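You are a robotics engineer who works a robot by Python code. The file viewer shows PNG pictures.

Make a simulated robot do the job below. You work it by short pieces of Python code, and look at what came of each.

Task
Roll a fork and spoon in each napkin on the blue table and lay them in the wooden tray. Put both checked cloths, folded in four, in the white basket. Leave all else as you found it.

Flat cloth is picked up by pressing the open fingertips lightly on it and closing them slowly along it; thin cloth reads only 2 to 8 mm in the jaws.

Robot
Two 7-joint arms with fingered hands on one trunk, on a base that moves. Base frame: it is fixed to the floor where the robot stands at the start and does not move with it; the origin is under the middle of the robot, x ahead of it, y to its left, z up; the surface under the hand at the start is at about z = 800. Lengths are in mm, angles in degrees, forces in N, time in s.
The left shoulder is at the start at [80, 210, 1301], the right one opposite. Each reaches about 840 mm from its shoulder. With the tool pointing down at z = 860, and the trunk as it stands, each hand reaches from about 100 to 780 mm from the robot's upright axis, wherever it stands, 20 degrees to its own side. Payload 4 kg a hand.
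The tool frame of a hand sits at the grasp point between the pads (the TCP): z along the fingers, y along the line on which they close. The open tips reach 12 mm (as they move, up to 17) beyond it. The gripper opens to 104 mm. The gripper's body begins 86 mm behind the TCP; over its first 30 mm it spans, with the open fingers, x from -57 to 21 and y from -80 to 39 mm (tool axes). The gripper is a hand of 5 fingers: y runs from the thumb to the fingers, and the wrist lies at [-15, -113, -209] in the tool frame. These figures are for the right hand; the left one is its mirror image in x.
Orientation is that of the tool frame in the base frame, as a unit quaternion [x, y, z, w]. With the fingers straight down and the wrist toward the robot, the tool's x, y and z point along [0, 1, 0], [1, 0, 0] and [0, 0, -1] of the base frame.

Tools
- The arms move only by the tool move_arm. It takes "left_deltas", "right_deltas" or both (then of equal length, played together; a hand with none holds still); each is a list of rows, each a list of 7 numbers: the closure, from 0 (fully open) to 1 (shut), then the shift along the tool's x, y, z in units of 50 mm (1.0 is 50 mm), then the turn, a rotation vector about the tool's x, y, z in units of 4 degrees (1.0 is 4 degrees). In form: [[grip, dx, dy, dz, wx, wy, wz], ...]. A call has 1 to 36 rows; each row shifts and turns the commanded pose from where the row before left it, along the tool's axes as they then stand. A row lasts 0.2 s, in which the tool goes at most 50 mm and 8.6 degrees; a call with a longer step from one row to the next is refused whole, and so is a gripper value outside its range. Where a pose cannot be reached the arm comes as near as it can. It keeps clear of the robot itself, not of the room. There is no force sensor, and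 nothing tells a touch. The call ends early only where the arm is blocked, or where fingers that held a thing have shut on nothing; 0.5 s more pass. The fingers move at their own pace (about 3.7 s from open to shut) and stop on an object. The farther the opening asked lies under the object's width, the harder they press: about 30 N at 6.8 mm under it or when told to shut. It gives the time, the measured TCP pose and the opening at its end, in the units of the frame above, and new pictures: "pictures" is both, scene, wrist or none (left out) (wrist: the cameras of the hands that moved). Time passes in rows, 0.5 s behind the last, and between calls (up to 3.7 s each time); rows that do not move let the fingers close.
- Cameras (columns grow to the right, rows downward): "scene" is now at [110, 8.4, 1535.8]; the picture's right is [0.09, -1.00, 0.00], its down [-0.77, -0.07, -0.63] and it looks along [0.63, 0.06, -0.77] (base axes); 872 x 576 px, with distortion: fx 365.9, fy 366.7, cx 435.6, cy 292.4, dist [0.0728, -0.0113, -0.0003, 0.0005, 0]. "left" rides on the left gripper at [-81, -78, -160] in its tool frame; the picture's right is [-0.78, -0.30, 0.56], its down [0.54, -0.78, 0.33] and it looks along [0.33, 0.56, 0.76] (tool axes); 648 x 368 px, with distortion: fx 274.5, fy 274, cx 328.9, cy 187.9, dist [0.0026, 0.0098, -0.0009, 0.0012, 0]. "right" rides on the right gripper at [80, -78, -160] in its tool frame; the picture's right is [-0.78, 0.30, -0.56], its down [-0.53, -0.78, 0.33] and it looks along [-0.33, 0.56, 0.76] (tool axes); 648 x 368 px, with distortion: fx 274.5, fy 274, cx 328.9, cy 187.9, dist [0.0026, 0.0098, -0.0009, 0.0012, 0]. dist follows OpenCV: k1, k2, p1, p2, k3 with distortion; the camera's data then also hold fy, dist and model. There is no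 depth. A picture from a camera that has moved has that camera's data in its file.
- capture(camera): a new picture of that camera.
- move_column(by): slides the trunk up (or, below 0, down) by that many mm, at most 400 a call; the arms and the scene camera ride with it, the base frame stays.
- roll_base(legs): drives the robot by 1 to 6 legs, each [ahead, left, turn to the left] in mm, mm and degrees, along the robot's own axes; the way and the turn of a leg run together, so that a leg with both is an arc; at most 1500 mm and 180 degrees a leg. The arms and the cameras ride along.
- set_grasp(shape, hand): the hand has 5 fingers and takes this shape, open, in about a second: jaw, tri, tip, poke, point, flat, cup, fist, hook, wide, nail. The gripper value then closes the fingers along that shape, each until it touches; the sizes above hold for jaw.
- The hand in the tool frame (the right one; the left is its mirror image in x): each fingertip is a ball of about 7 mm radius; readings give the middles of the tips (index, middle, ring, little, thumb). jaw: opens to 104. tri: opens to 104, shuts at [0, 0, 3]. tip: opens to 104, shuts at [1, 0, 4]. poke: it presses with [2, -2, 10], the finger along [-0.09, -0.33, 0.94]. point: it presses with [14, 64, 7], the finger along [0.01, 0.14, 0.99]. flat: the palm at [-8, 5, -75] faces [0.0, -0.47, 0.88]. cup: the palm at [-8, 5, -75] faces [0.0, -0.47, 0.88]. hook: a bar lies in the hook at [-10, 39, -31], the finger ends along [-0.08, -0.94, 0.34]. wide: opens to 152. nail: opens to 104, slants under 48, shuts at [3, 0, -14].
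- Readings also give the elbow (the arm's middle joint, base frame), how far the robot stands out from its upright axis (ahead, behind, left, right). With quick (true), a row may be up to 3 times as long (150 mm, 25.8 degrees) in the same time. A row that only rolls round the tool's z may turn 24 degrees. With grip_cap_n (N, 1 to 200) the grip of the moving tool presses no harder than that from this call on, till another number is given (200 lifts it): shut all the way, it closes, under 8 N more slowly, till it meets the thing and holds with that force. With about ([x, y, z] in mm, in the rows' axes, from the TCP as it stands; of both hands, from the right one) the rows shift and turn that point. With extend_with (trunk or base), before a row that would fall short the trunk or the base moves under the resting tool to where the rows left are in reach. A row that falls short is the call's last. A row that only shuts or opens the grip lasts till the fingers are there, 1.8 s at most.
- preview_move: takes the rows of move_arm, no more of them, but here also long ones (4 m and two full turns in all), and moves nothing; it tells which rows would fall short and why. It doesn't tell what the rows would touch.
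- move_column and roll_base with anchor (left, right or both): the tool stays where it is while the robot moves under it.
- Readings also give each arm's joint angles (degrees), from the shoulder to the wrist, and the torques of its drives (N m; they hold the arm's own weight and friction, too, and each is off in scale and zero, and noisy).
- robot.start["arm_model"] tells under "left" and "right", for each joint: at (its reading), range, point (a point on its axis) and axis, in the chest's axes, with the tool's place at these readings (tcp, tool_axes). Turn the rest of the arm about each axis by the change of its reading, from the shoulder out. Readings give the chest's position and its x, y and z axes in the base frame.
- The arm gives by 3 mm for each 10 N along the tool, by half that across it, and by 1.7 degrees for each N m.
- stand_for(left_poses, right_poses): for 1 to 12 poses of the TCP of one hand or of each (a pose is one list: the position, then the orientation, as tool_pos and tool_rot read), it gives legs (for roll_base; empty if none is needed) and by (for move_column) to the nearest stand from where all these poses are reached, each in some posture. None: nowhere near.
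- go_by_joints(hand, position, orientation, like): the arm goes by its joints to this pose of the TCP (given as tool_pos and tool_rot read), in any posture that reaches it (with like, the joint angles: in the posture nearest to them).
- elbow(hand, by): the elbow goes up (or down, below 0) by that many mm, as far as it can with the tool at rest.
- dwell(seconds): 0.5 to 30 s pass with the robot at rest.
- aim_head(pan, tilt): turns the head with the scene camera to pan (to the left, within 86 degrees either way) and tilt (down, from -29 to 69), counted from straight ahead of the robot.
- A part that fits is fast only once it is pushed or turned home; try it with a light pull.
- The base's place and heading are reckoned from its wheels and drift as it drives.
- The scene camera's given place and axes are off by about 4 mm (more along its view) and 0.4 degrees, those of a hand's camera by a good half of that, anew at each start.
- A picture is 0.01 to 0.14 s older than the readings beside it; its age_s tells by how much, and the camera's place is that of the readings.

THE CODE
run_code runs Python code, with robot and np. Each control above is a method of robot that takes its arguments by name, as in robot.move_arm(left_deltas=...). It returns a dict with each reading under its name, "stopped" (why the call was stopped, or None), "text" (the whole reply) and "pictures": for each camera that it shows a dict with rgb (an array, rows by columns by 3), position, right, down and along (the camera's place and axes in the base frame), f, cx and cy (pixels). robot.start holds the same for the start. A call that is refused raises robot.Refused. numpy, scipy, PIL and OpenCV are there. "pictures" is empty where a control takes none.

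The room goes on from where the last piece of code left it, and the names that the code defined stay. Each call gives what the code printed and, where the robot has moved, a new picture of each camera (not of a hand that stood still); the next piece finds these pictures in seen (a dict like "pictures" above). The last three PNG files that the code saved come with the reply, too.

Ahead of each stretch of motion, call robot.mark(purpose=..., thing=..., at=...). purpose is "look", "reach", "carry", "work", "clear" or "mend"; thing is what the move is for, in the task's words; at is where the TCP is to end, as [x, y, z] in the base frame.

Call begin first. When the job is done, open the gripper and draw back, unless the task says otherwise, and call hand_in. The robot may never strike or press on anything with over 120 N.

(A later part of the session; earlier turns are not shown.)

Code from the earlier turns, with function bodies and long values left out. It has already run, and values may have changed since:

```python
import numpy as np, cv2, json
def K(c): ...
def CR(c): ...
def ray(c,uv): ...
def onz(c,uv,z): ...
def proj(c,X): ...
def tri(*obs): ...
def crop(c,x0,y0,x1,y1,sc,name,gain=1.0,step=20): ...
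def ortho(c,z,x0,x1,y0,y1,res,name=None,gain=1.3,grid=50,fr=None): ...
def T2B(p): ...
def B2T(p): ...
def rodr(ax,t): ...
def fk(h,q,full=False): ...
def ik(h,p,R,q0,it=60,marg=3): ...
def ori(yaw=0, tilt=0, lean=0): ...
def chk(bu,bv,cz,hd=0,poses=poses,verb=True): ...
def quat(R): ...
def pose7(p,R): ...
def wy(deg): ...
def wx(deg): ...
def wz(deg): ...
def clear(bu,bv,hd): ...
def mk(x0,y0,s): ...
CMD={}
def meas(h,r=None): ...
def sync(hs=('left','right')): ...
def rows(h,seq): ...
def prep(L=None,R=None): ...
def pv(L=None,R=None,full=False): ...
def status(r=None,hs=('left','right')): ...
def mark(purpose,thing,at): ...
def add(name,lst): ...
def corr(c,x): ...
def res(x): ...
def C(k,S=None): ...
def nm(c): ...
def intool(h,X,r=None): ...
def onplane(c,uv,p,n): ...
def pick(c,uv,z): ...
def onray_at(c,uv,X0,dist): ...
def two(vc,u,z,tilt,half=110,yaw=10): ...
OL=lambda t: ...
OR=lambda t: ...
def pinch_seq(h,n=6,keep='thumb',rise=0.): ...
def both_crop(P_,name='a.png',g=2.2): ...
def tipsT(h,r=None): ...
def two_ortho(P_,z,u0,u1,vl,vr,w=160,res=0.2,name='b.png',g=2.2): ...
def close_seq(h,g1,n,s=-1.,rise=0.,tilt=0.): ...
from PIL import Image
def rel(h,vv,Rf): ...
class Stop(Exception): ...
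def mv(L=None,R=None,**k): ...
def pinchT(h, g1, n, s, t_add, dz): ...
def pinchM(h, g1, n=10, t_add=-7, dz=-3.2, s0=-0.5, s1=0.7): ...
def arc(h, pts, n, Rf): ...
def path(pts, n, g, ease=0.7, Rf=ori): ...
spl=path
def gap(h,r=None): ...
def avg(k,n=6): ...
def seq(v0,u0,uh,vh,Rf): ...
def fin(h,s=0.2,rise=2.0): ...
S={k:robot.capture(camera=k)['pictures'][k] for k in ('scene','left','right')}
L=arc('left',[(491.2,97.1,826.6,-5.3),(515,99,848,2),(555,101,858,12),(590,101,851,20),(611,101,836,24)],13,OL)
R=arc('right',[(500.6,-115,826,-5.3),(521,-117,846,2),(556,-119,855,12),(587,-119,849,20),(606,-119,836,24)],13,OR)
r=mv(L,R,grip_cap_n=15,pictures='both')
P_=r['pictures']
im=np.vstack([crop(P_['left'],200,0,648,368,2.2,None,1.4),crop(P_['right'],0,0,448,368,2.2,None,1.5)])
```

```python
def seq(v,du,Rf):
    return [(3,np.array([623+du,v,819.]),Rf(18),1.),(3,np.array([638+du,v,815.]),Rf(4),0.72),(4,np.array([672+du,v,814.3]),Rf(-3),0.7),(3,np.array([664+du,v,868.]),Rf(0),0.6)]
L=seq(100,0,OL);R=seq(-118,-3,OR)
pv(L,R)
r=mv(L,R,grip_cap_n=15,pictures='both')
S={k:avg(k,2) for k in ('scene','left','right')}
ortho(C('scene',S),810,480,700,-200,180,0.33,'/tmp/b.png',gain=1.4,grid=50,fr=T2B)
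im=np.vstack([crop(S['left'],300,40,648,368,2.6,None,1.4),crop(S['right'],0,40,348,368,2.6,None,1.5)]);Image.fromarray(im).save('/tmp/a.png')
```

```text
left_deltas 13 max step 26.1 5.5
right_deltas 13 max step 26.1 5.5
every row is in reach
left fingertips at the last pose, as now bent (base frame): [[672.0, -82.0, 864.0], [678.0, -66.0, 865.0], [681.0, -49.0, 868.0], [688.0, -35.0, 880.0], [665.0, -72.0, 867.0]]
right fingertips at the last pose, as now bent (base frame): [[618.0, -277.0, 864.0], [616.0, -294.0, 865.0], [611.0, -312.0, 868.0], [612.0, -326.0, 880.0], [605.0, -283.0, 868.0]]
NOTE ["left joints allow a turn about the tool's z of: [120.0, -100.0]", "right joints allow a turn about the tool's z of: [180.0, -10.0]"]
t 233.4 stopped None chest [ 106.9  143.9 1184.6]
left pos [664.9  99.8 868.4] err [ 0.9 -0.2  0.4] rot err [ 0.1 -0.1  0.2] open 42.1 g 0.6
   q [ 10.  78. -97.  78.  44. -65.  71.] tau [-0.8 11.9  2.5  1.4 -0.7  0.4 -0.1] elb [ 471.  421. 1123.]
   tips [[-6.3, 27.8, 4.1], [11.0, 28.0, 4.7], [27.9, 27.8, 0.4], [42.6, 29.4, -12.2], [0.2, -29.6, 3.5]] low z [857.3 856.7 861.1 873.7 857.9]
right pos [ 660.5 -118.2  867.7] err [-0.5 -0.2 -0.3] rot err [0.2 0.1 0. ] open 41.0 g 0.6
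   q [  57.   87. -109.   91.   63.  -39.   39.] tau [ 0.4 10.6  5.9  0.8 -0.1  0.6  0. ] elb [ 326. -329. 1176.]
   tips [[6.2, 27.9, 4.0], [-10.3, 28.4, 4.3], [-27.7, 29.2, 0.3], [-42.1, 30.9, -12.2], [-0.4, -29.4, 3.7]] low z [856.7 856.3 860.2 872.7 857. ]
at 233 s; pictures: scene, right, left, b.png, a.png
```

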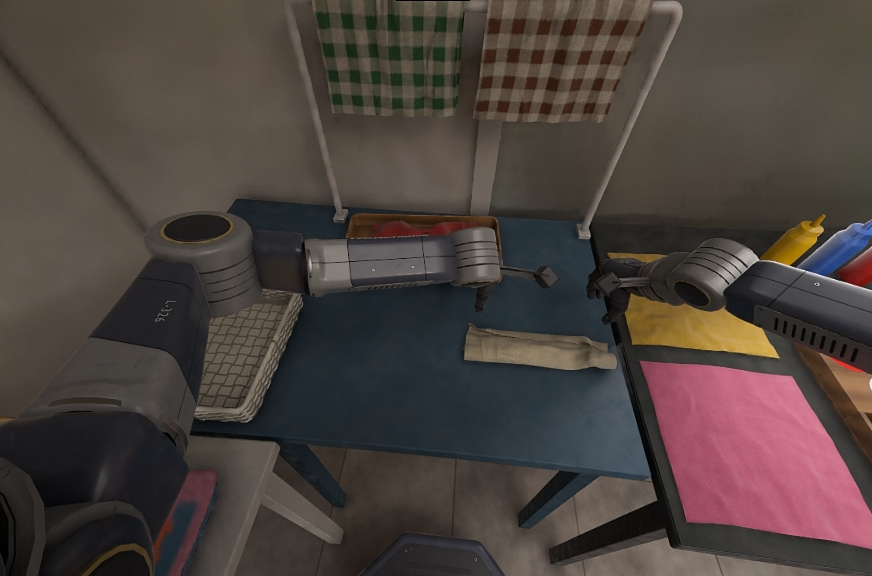

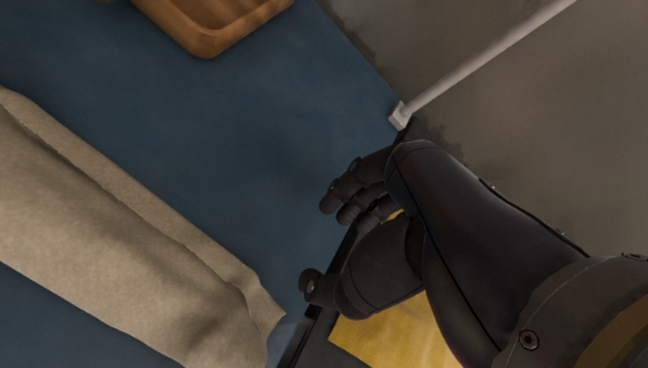

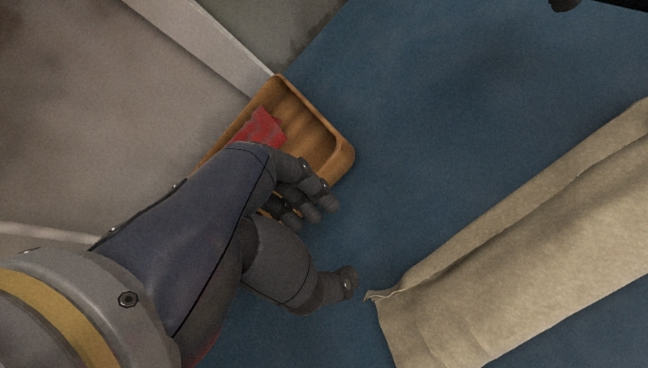

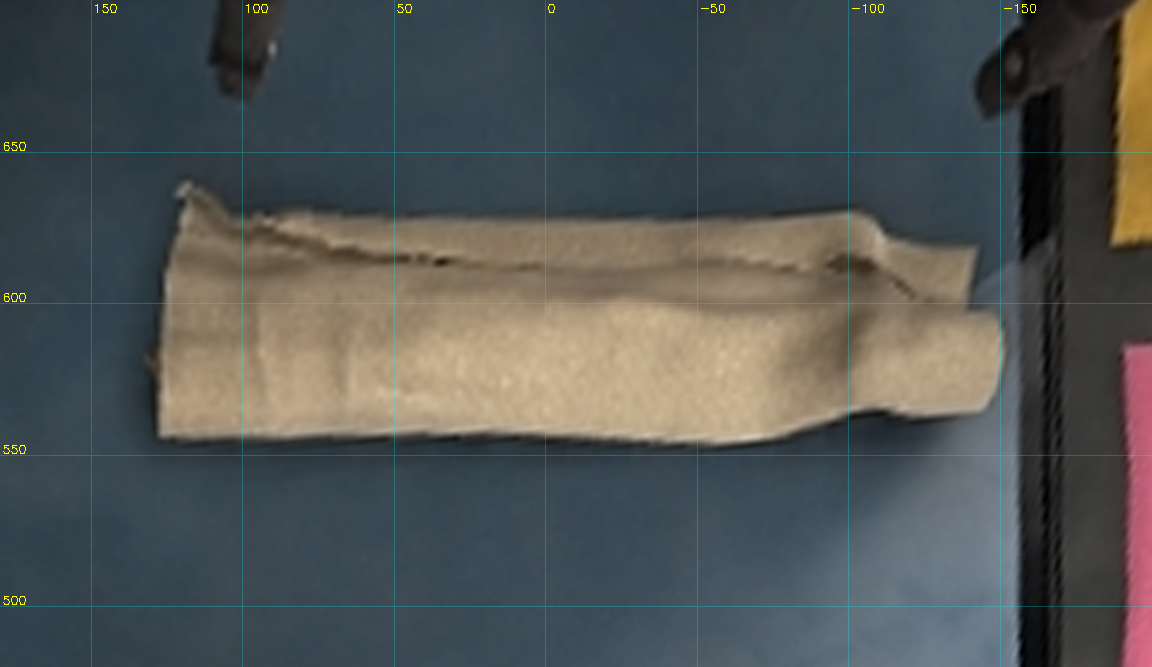

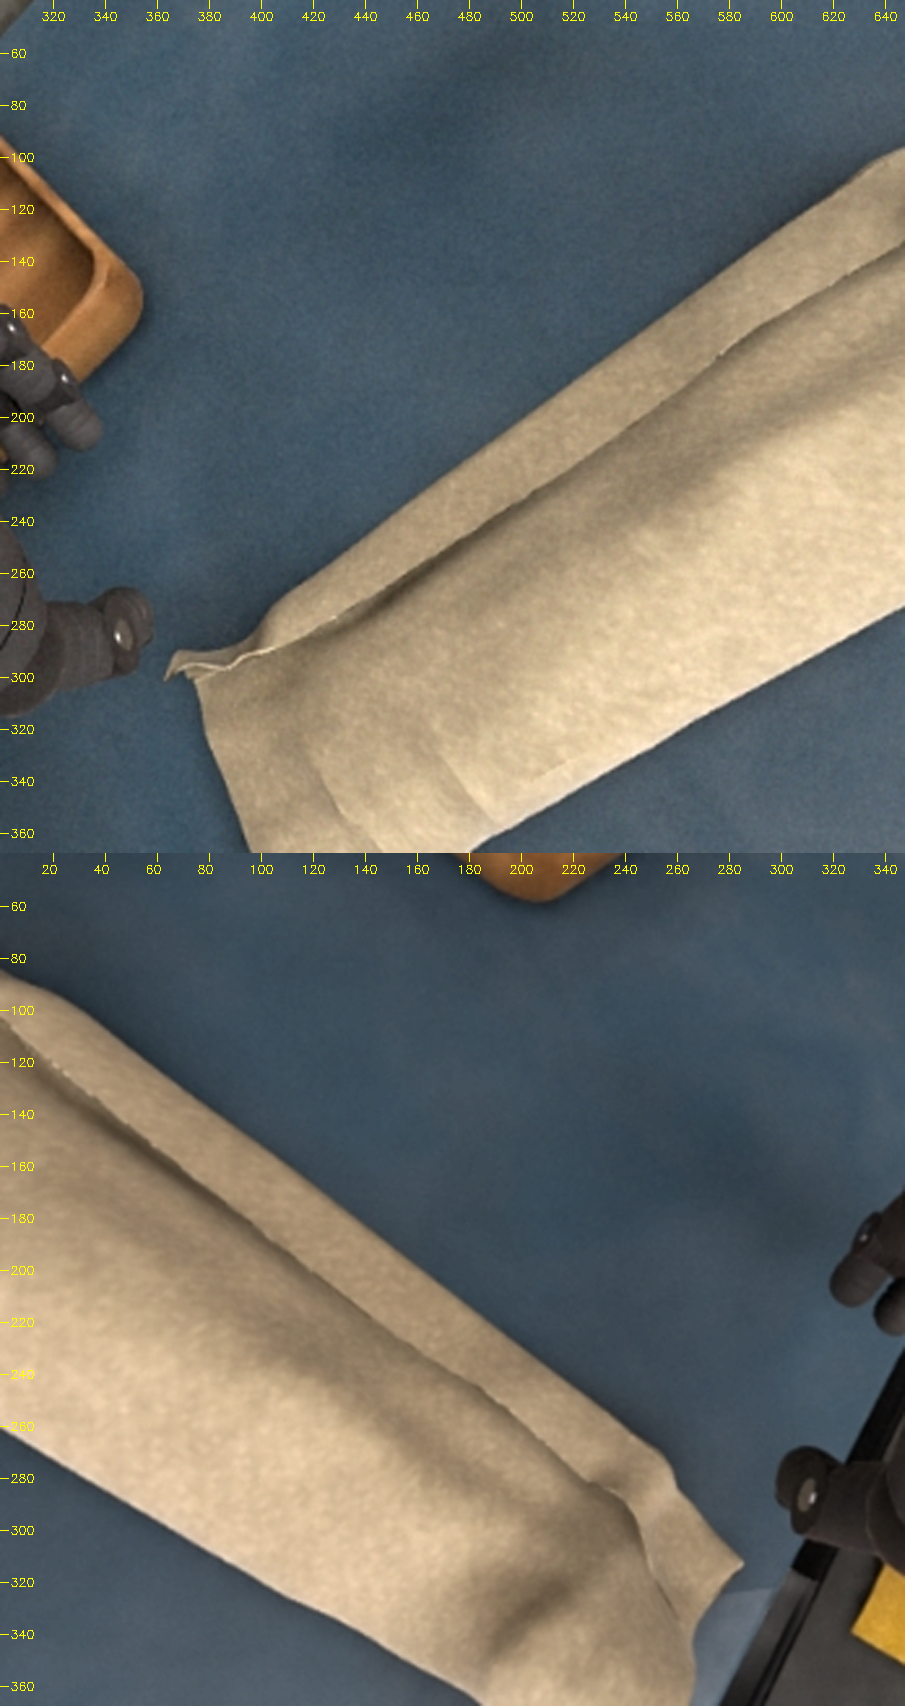

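```python
L=[(14,np.array([620,460,1040.]),ori(-10,-30),0.6)]
R=[(2,np.array([655,-108,868.]),OR(0),0.56),(7,np.array([579,2,852.]),ori(0,-1),0.52),(5,np.array([578,2,811.8]),ori(0,-1),0.52)]
pv(L,R)
mark('reach','beige napkin roll',(578,2,811.8))
r=mv(L,R,grip_cap_n=15,pictures='both')
P_=r['pictures']
crop(P_['right'],90,60,450,368,3.3,'/tmp/a.png',1.6)
```

```text
left_deltas 14 max step 42.7 3.2
right_deltas 14 max step 26.5 2.1
every row is in reach
left fingertips at the last pose, as now bent (base frame): [[739.0, 270.0, 1051.0], [746.0, 285.0, 1051.0], [751.0, 301.0, 1054.0], [753.0, 317.0, 1066.0], [696.0, 296.0, 1023.0]]
right fingertips at the last pose, as now bent (base frame): [[587.0, -147.0, 808.0], [583.0, -164.0, 808.0], [580.0, -180.0, 812.0], [578.0, -194.0, 824.0], [531.0, -139.0, 808.0]]
NOTE ["left joints allow a turn about the tool's z of: [0.0, -140.0]", "right joints allow a turn about the tool's z of: [120.0, -50.0]"]
t 237.2 stopped None chest [ 105.5  145.8 1184.1]
left pos [ 620.9  459.7 1039.7] err [ 0.9 -0.3 -0.3] rot err [ 0.1 -0.  -0.2] open 42.1 g 0.6
   q [ 91.  96. -99. 116.  44. -19.  52.] tau [-0.5  8.2  3.2  0.5 -0.4  0.7  0. ] elb [ 163.  652. 1221.]
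   tips [[-6.3, 27.8, 4.1], [11.0, 28.0, 4.7], [27.9, 27.8, 0.4], [42.6, 29.4, -12.2], [0.2, -29.6, 3.5]] low z [1043.  1042.7 1046.3 1058.1 1014.9]
right pos [577.2   3.  812.7] err [-0.8  1.   0.9] rot err [0.1 0.2 0.3] open 49.7 g 0.52
   q [  47.   71. -114.  107.   25.  -63.   82.] tau [ 0.2  8.   4.6  2.7 -0.3  0.   0.1] elb [ 363. -288. 1096.]
   tips [[6.1, 32.7, 4.5], [-11.6, 31.8, 2.3], [-28.0, 33.3, 0.5], [-42.1, 33.7, -11.7], [-0.1, -33.0, 2.8]] low z [801.7 803.8 805.6 817.8 802.4]
at 237 s; pictures: scene, right, left, a.png
```

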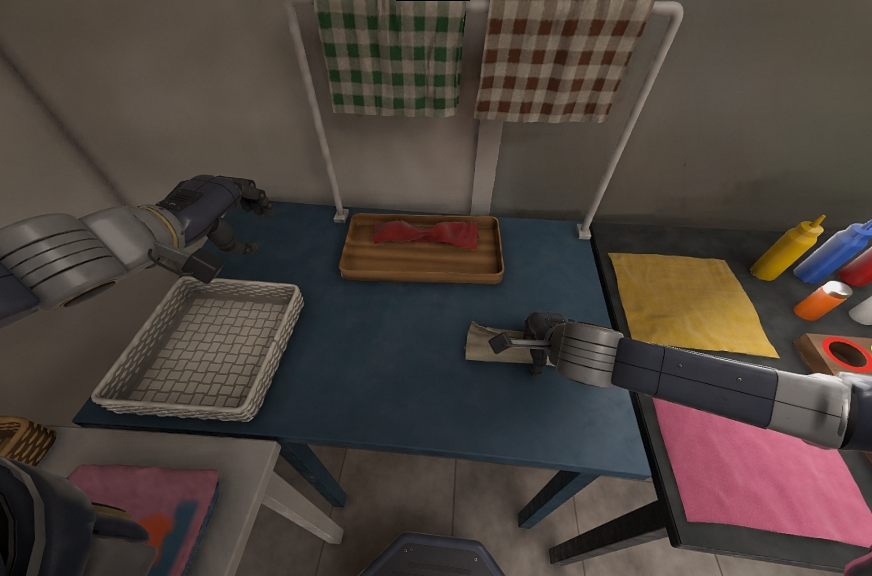

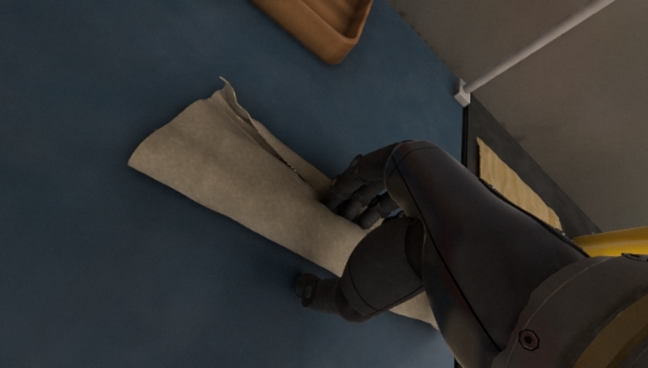

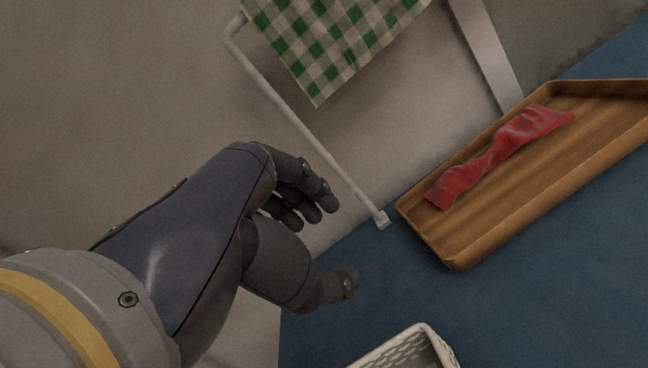

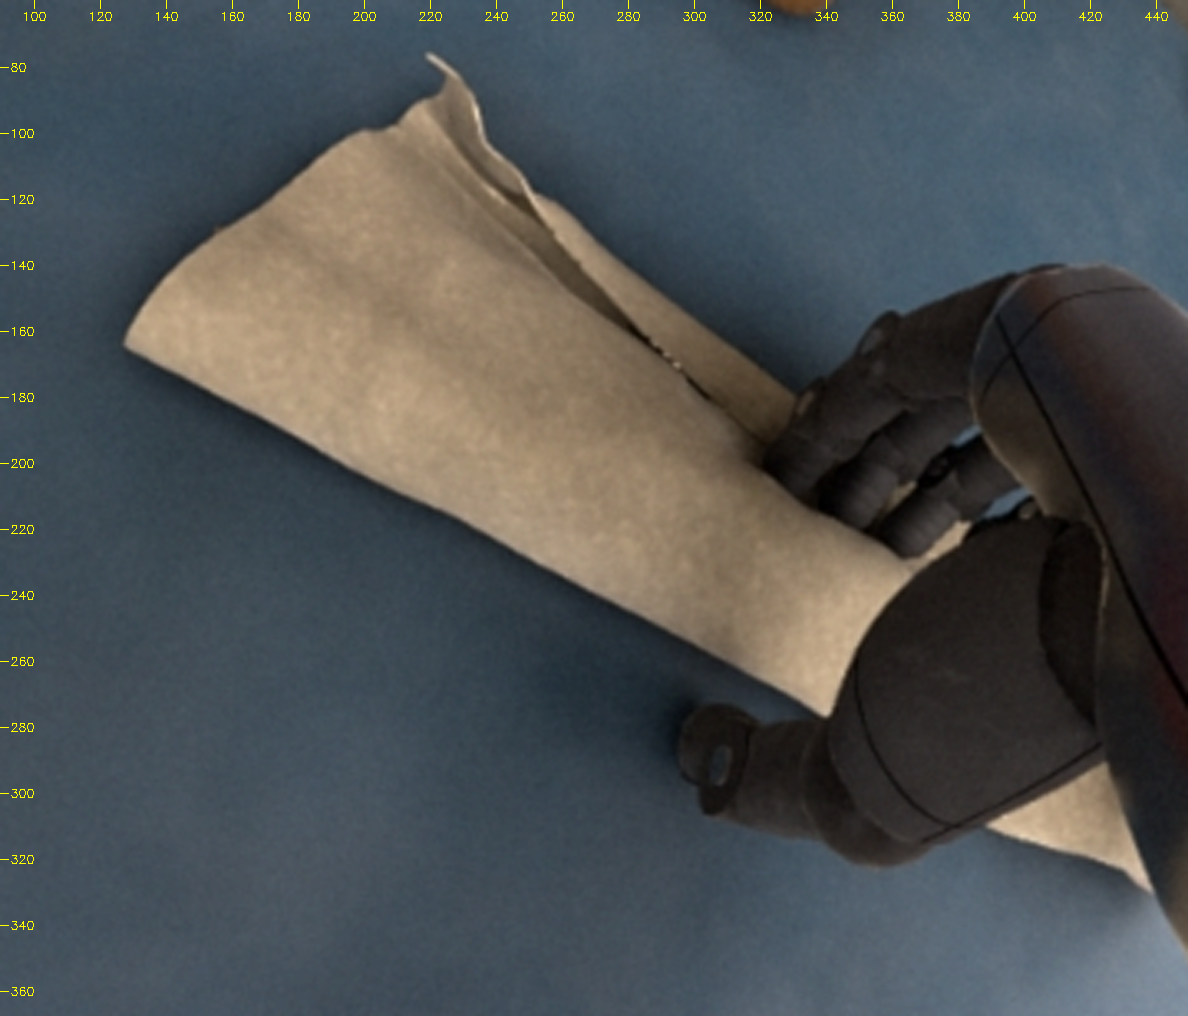

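```python
mark('carry','beige napkin roll',(812,249,828))
p,Rm=CMD['right']
s=[(p+[1.0*i/8,0,-2.0*min(1,i/5)],ori(0,-1-3*i/8),0.52+0.48*i/8) for i in range(1,9)]
s+=[s[-1]]*3
r=mv(None,s,grip_cap_n=14,pictures='wrist');r1=r;print(gap('right'))
p,Rm=CMD['right']
r=mv(None,[(7,p+[0,0,45],Rm,1.)],pictures='both');print(gap('right'))
S={k:robot.capture(camera=k)['pictures'][k] for k in ('scene','left','right')}
Image.fromarray(np.vstack([crop(r1['pictures']['right'],50,40,450,368,2.2,None,1.6),crop(S['right'],50,40,450,368,2.2,None,1.6)])).save('/tmp/a.png')
crop(S['scene'],440,270,660,400,5,'/tmp/b.png',1.5)
```

```text
NOTE ["right joints allow a turn about the tool's z of: [110.0, -60.0]"]
t 239.9 stopped None chest [ 104.6  146.  1184.2]
right pos [577.3   3.5 813.5] err [-1.7  1.5  3.7] rot err [0.3 0.3 0.2] open 1.1 g 1.0
   q [  48.   70. -115.  108.   20.  -63.   84.] tau [ 0.8  7.2  3.3  2.  -0.4 -0.1  0.1] elb [ 357. -290. 1089.]
   tips [[6.2, 3.3, 3.9], [-10.3, 3.0, 3.5], [-28.6, 1.2, 1.3], [-43.0, 1.8, -12.3], [0.1, -15.8, 2.6]] low z [802.9 803.1 805.1 818.7 802.9]
[20.1 21.5]
NOTE ["right joints allow a turn about the tool's z of: [110.0, -40.0]"]
t 242.3 stopped None chest [ 105.7  145.6 1184.4]
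right pos [577.9   1.3 854.5] err [-1.1 -0.7 -0.3] rot err [0.2 0.1 0. ] open 0.0 g 1.0
   q [  48.   75. -110.  112.   26.  -67.   82.] tau [ 0.6  8.2  5.3  3.  -0.8  0.2  0.1] elb [ 360. -297. 1112.]
   tips [[3.8, 1.9, 4.1], [-11.1, -0.7, 2.9], [-28.4, 0.2, 1.3], [-43.0, 1.8, -12.3], [-0.7, -13.4, 2.7]] low z [843.6 844.5 846.1 859.8 843.9]
[16.  16.4]
at 242 s; pictures: scene, right, a.png, b.png
```

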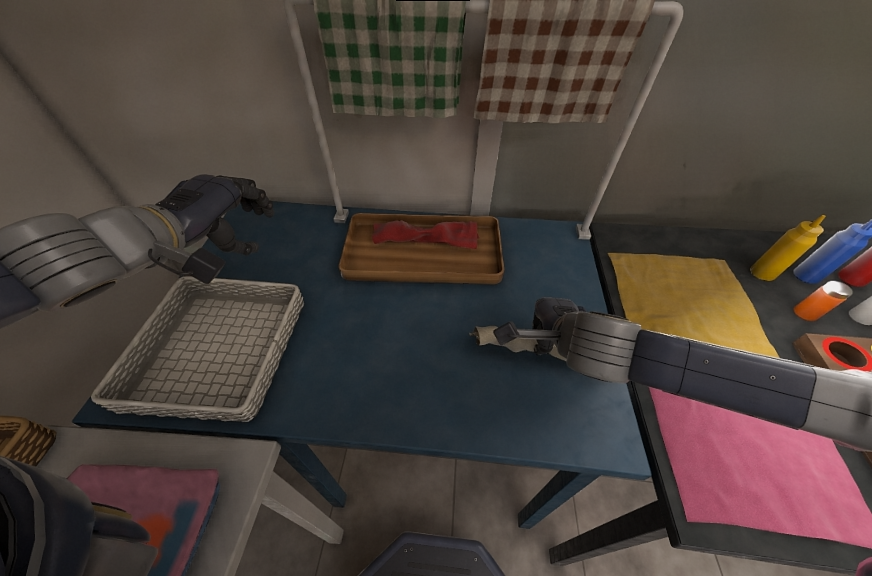

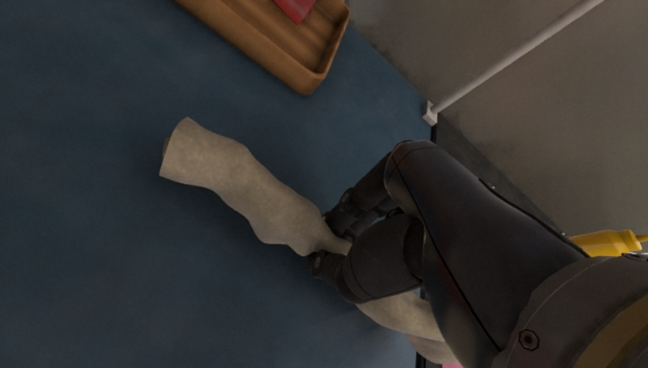

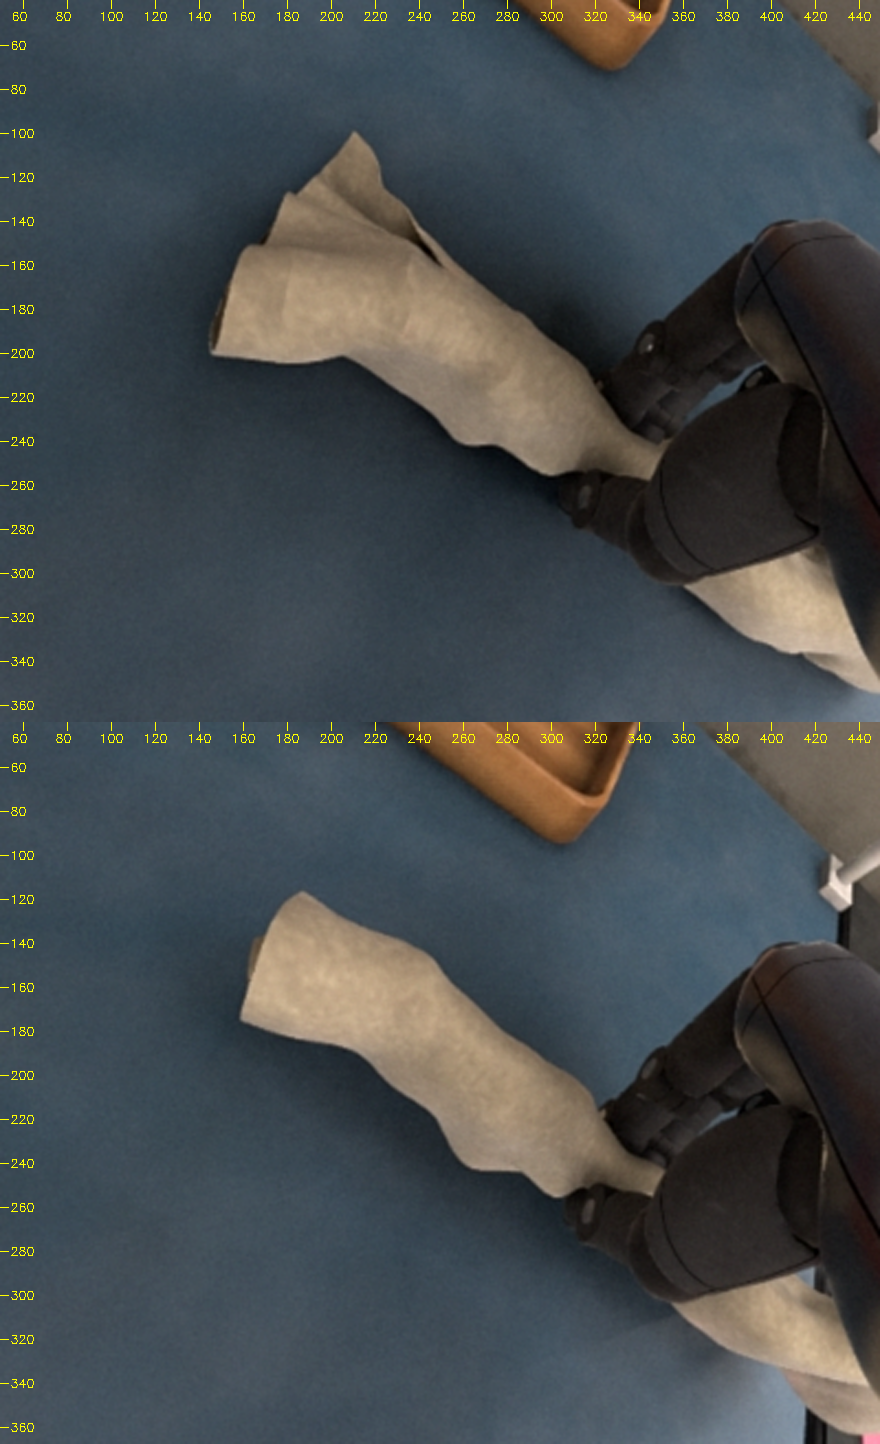

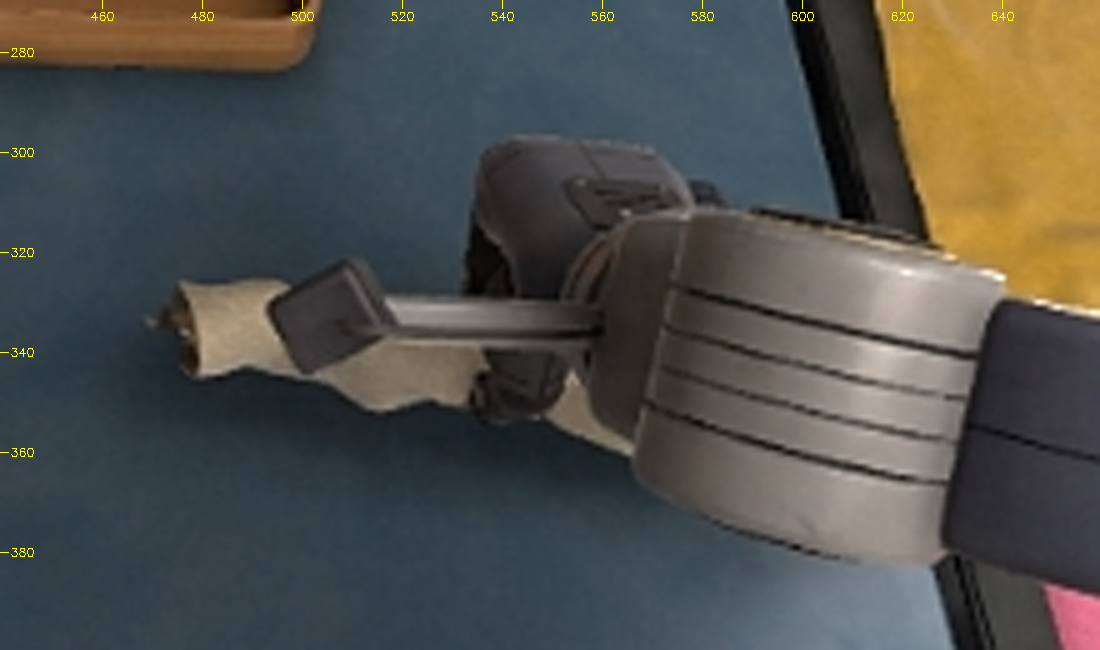

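```python
for a,b in (((159,175),(479.5,345)),((187,117),(475.5,326)),((262,242),(515,351.5))):
    X,e=tri((C('right',S),a),(C('scene',S),b));print(B2T(X).round(1),e)
crop(S['right'],300,230,500,368,6,'/tmp/a.png',2.0,step=10)
crop(S['scene'],455,305,535,365,12,'/tmp/b.png',1.6,step=10)
ortho(C('right',S),835,500,660,-170,150,0.3,'/tmp/c.png',gain=1.8,grid=20,fr=T2B)
```

```text
[551.7 105.2 871.1] [0.2, 0.2]
[586.9 113.1 875.2] [0.4, 0.4]
[554.2  41.9 855.1] [0.0, 0.0]
at 242 s; pictures: a.png, b.png, c.png
```

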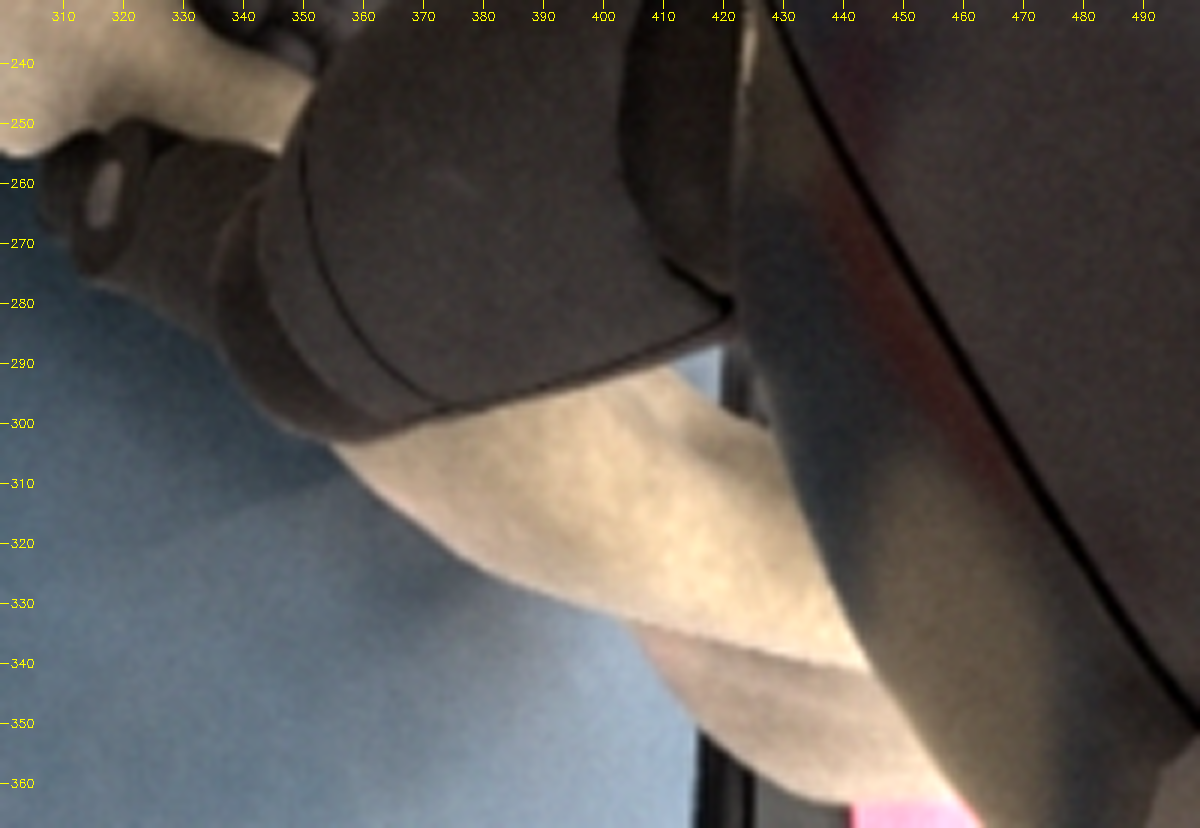

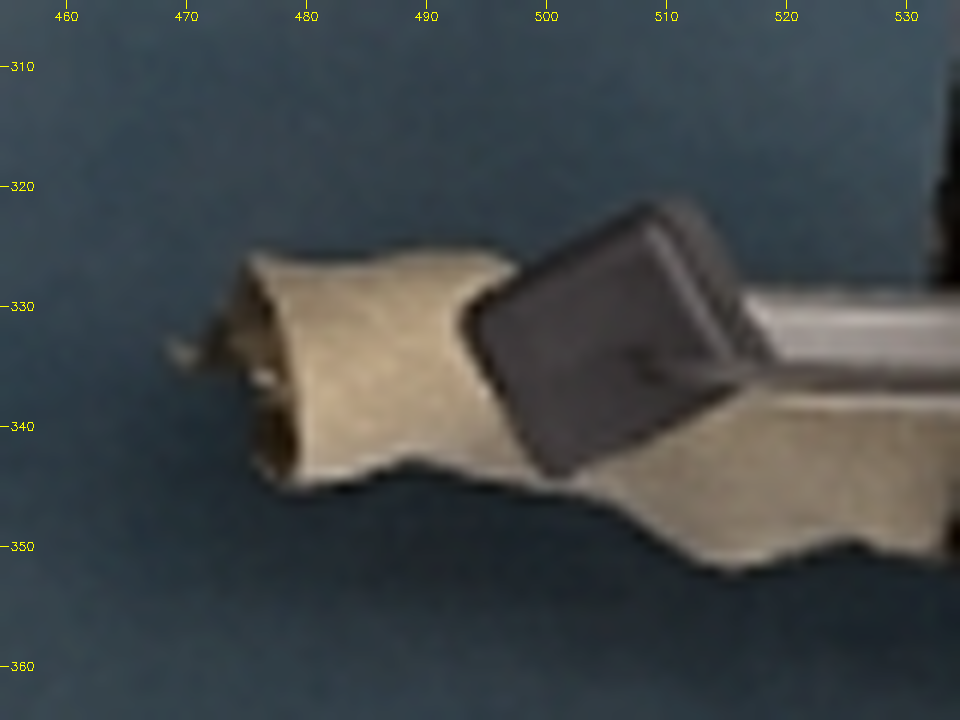

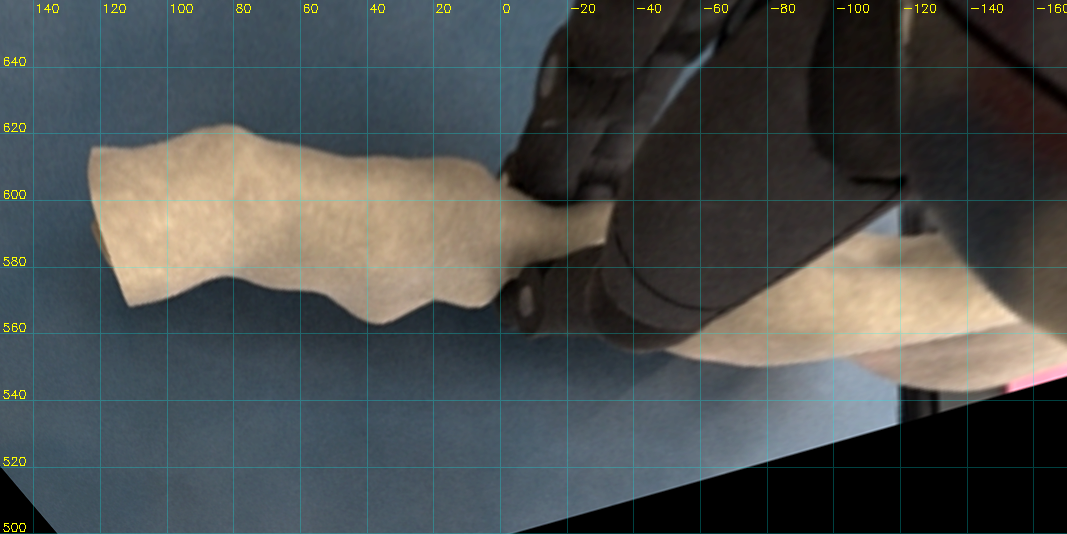

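```python
R=spl([(579,2,854.8,0,-4),(615,60,895,2,-7),(720,205,912,5,-13),(768,246,880,6,-16),(780,249,852,6,-17),(806,249,838,6,-18),(815,249,826,6,-18)],22,1.)
pv(None,R)
r=mv(None,R,pictures='both');print(gap('right'))
P_=r['pictures']
crop(P_['right'],60,0,500,368,3,'/tmp/a.png',1.8,step=20)
crop(P_['scene'],320,170,520,300,6,'/tmp/b.png',1.8,step=10)
```

```text
right_deltas 22 max step 25.6 1.1
every row is in reach
right fingertips at the last pose, as now bent (base frame): [[855.0, 36.0, 823.0], [850.0, 21.0, 823.0], [847.0, 5.0, 825.0], [842.0, -10.0, 838.0], [839.0, 34.0, 819.0]]
NOTE ["right joints allow a turn about the tool's z of: [20.0, -20.0]"]
t 247.7 stopped None chest [ 106.4  147.  1183.4]
right pos [814.5 249.2 826. ] err [-0.5  0.2  0. ] rot err [ 0.1  0.1 -0.1] open 0.0 g 1.0
   q [-17.  71. -94.  28.  27. -39.  77.] tau [ 0.6 15.7  2.4  1.4 -0.6  0.1  0.1] elb [ 459.   -5. 1087.]
   tips [[3.8, 1.9, 4.1], [-11.1, -0.7, 2.9], [-28.4, 0.2, 1.3], [-43.0, 1.8, -12.3], [-0.7, -13.4, 2.7]] low z [815.7 816.  817.8 831.2 812.3]
[16.  16.4]
at 248 s; pictures: scene, right, a.png, b.png
```

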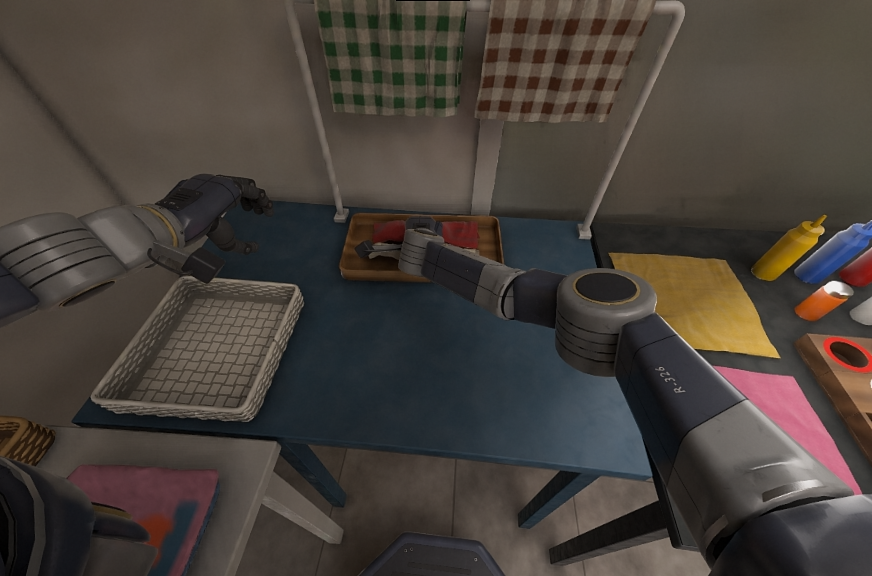

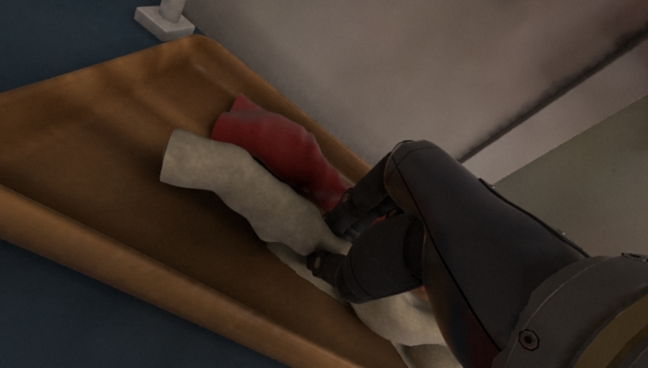

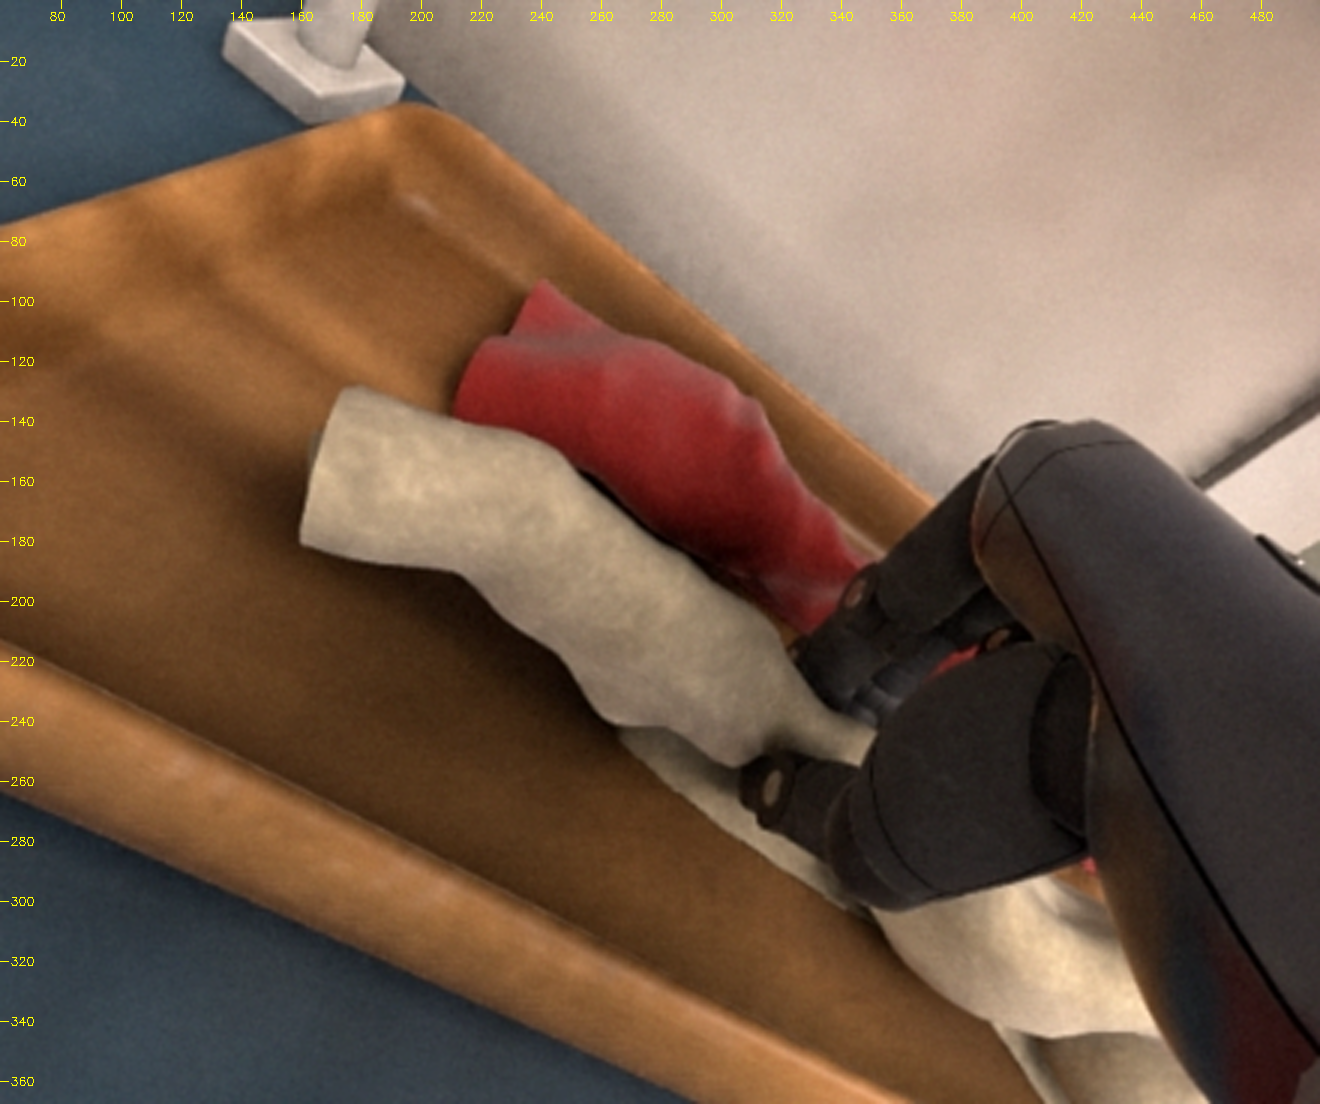

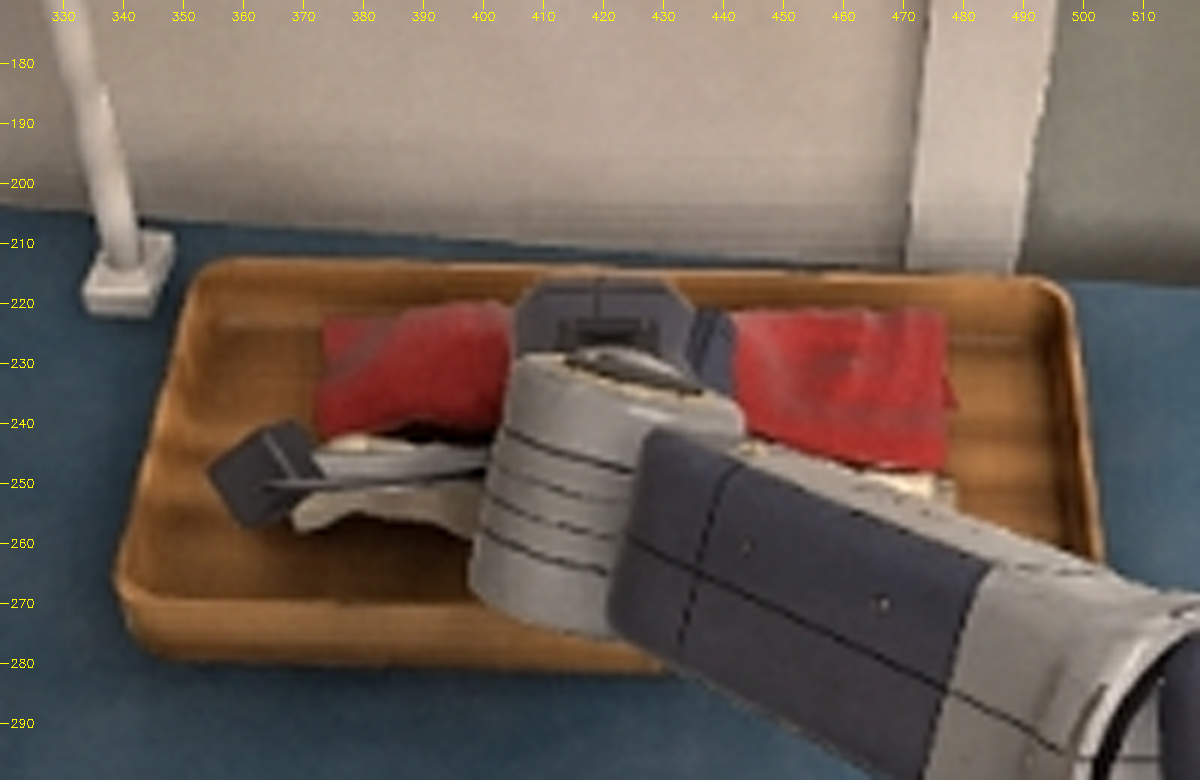

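```python
mark('clear','beige napkin roll',(680,170,1040))
R=[(1,np.array([815,249,824.]),ori(6,-15),0.9),(3,np.array([813,249,824.]),ori(6,-11),0.64),(4,np.array([797,248,885.]),ori(6,-13),0.6),(6,np.array([680,170,1040.]),ori(10,-30),0.6)]
pv(None,R)
r=mv(None,R,pictures='both')
S={k:avg(k,3) for k in ('scene','left','right')}
crop(S['scene'],320,190,520,300,6,'/tmp/b.png',1.8,step=10)
ortho(C('left',S),818,720,960,40,440,0.35,'/tmp/a.png',gain=1.8,grid=50,fr=T2B)
ortho(C('right',S),818,720,960,40,440,0.35,'/tmp/c.png',gain=1.8,grid=50,fr=T2B)
```

```text
right_deltas 14 max step 47.9 4.1
every row is in reach
right fingertips at the last pose, as now bent (base frame): [[704.0, -6.0, 1038.0], [701.0, -21.0, 1037.0], [698.0, -38.0, 1039.0], [692.0, -52.0, 1051.0], [689.0, -9.0, 1030.0]]
NOTE ["right joints allow a turn about the tool's z of: [110.0, -40.0]"]
t 251.2 stopped None chest [ 106.   146.4 1184.5]
right pos [ 679.3  169.4 1039.9] err [-0.7 -0.6 -0.1] rot err [ 0.3  0.2 -0.1] open 41.0 g 0.6
   q [ 19.  87. -92. 101.  21. -73.  84.] tau [ 0.7 11.1  6.   0.7 -0.9  0.   0. ] elb [ 459. -182. 1172.]
   tips [[5.8, 27.6, 3.2], [-10.7, 27.4, 4.2], [-27.9, 27.5, 0.3], [-43.0, 29.9, -12.5], [0.2, -27.9, 3.6]] low z [1043.9 1042.8 1046.2 1058.4 1015.9]
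at 251 s; pictures: scene, right, b.png, a.png, c.png
```

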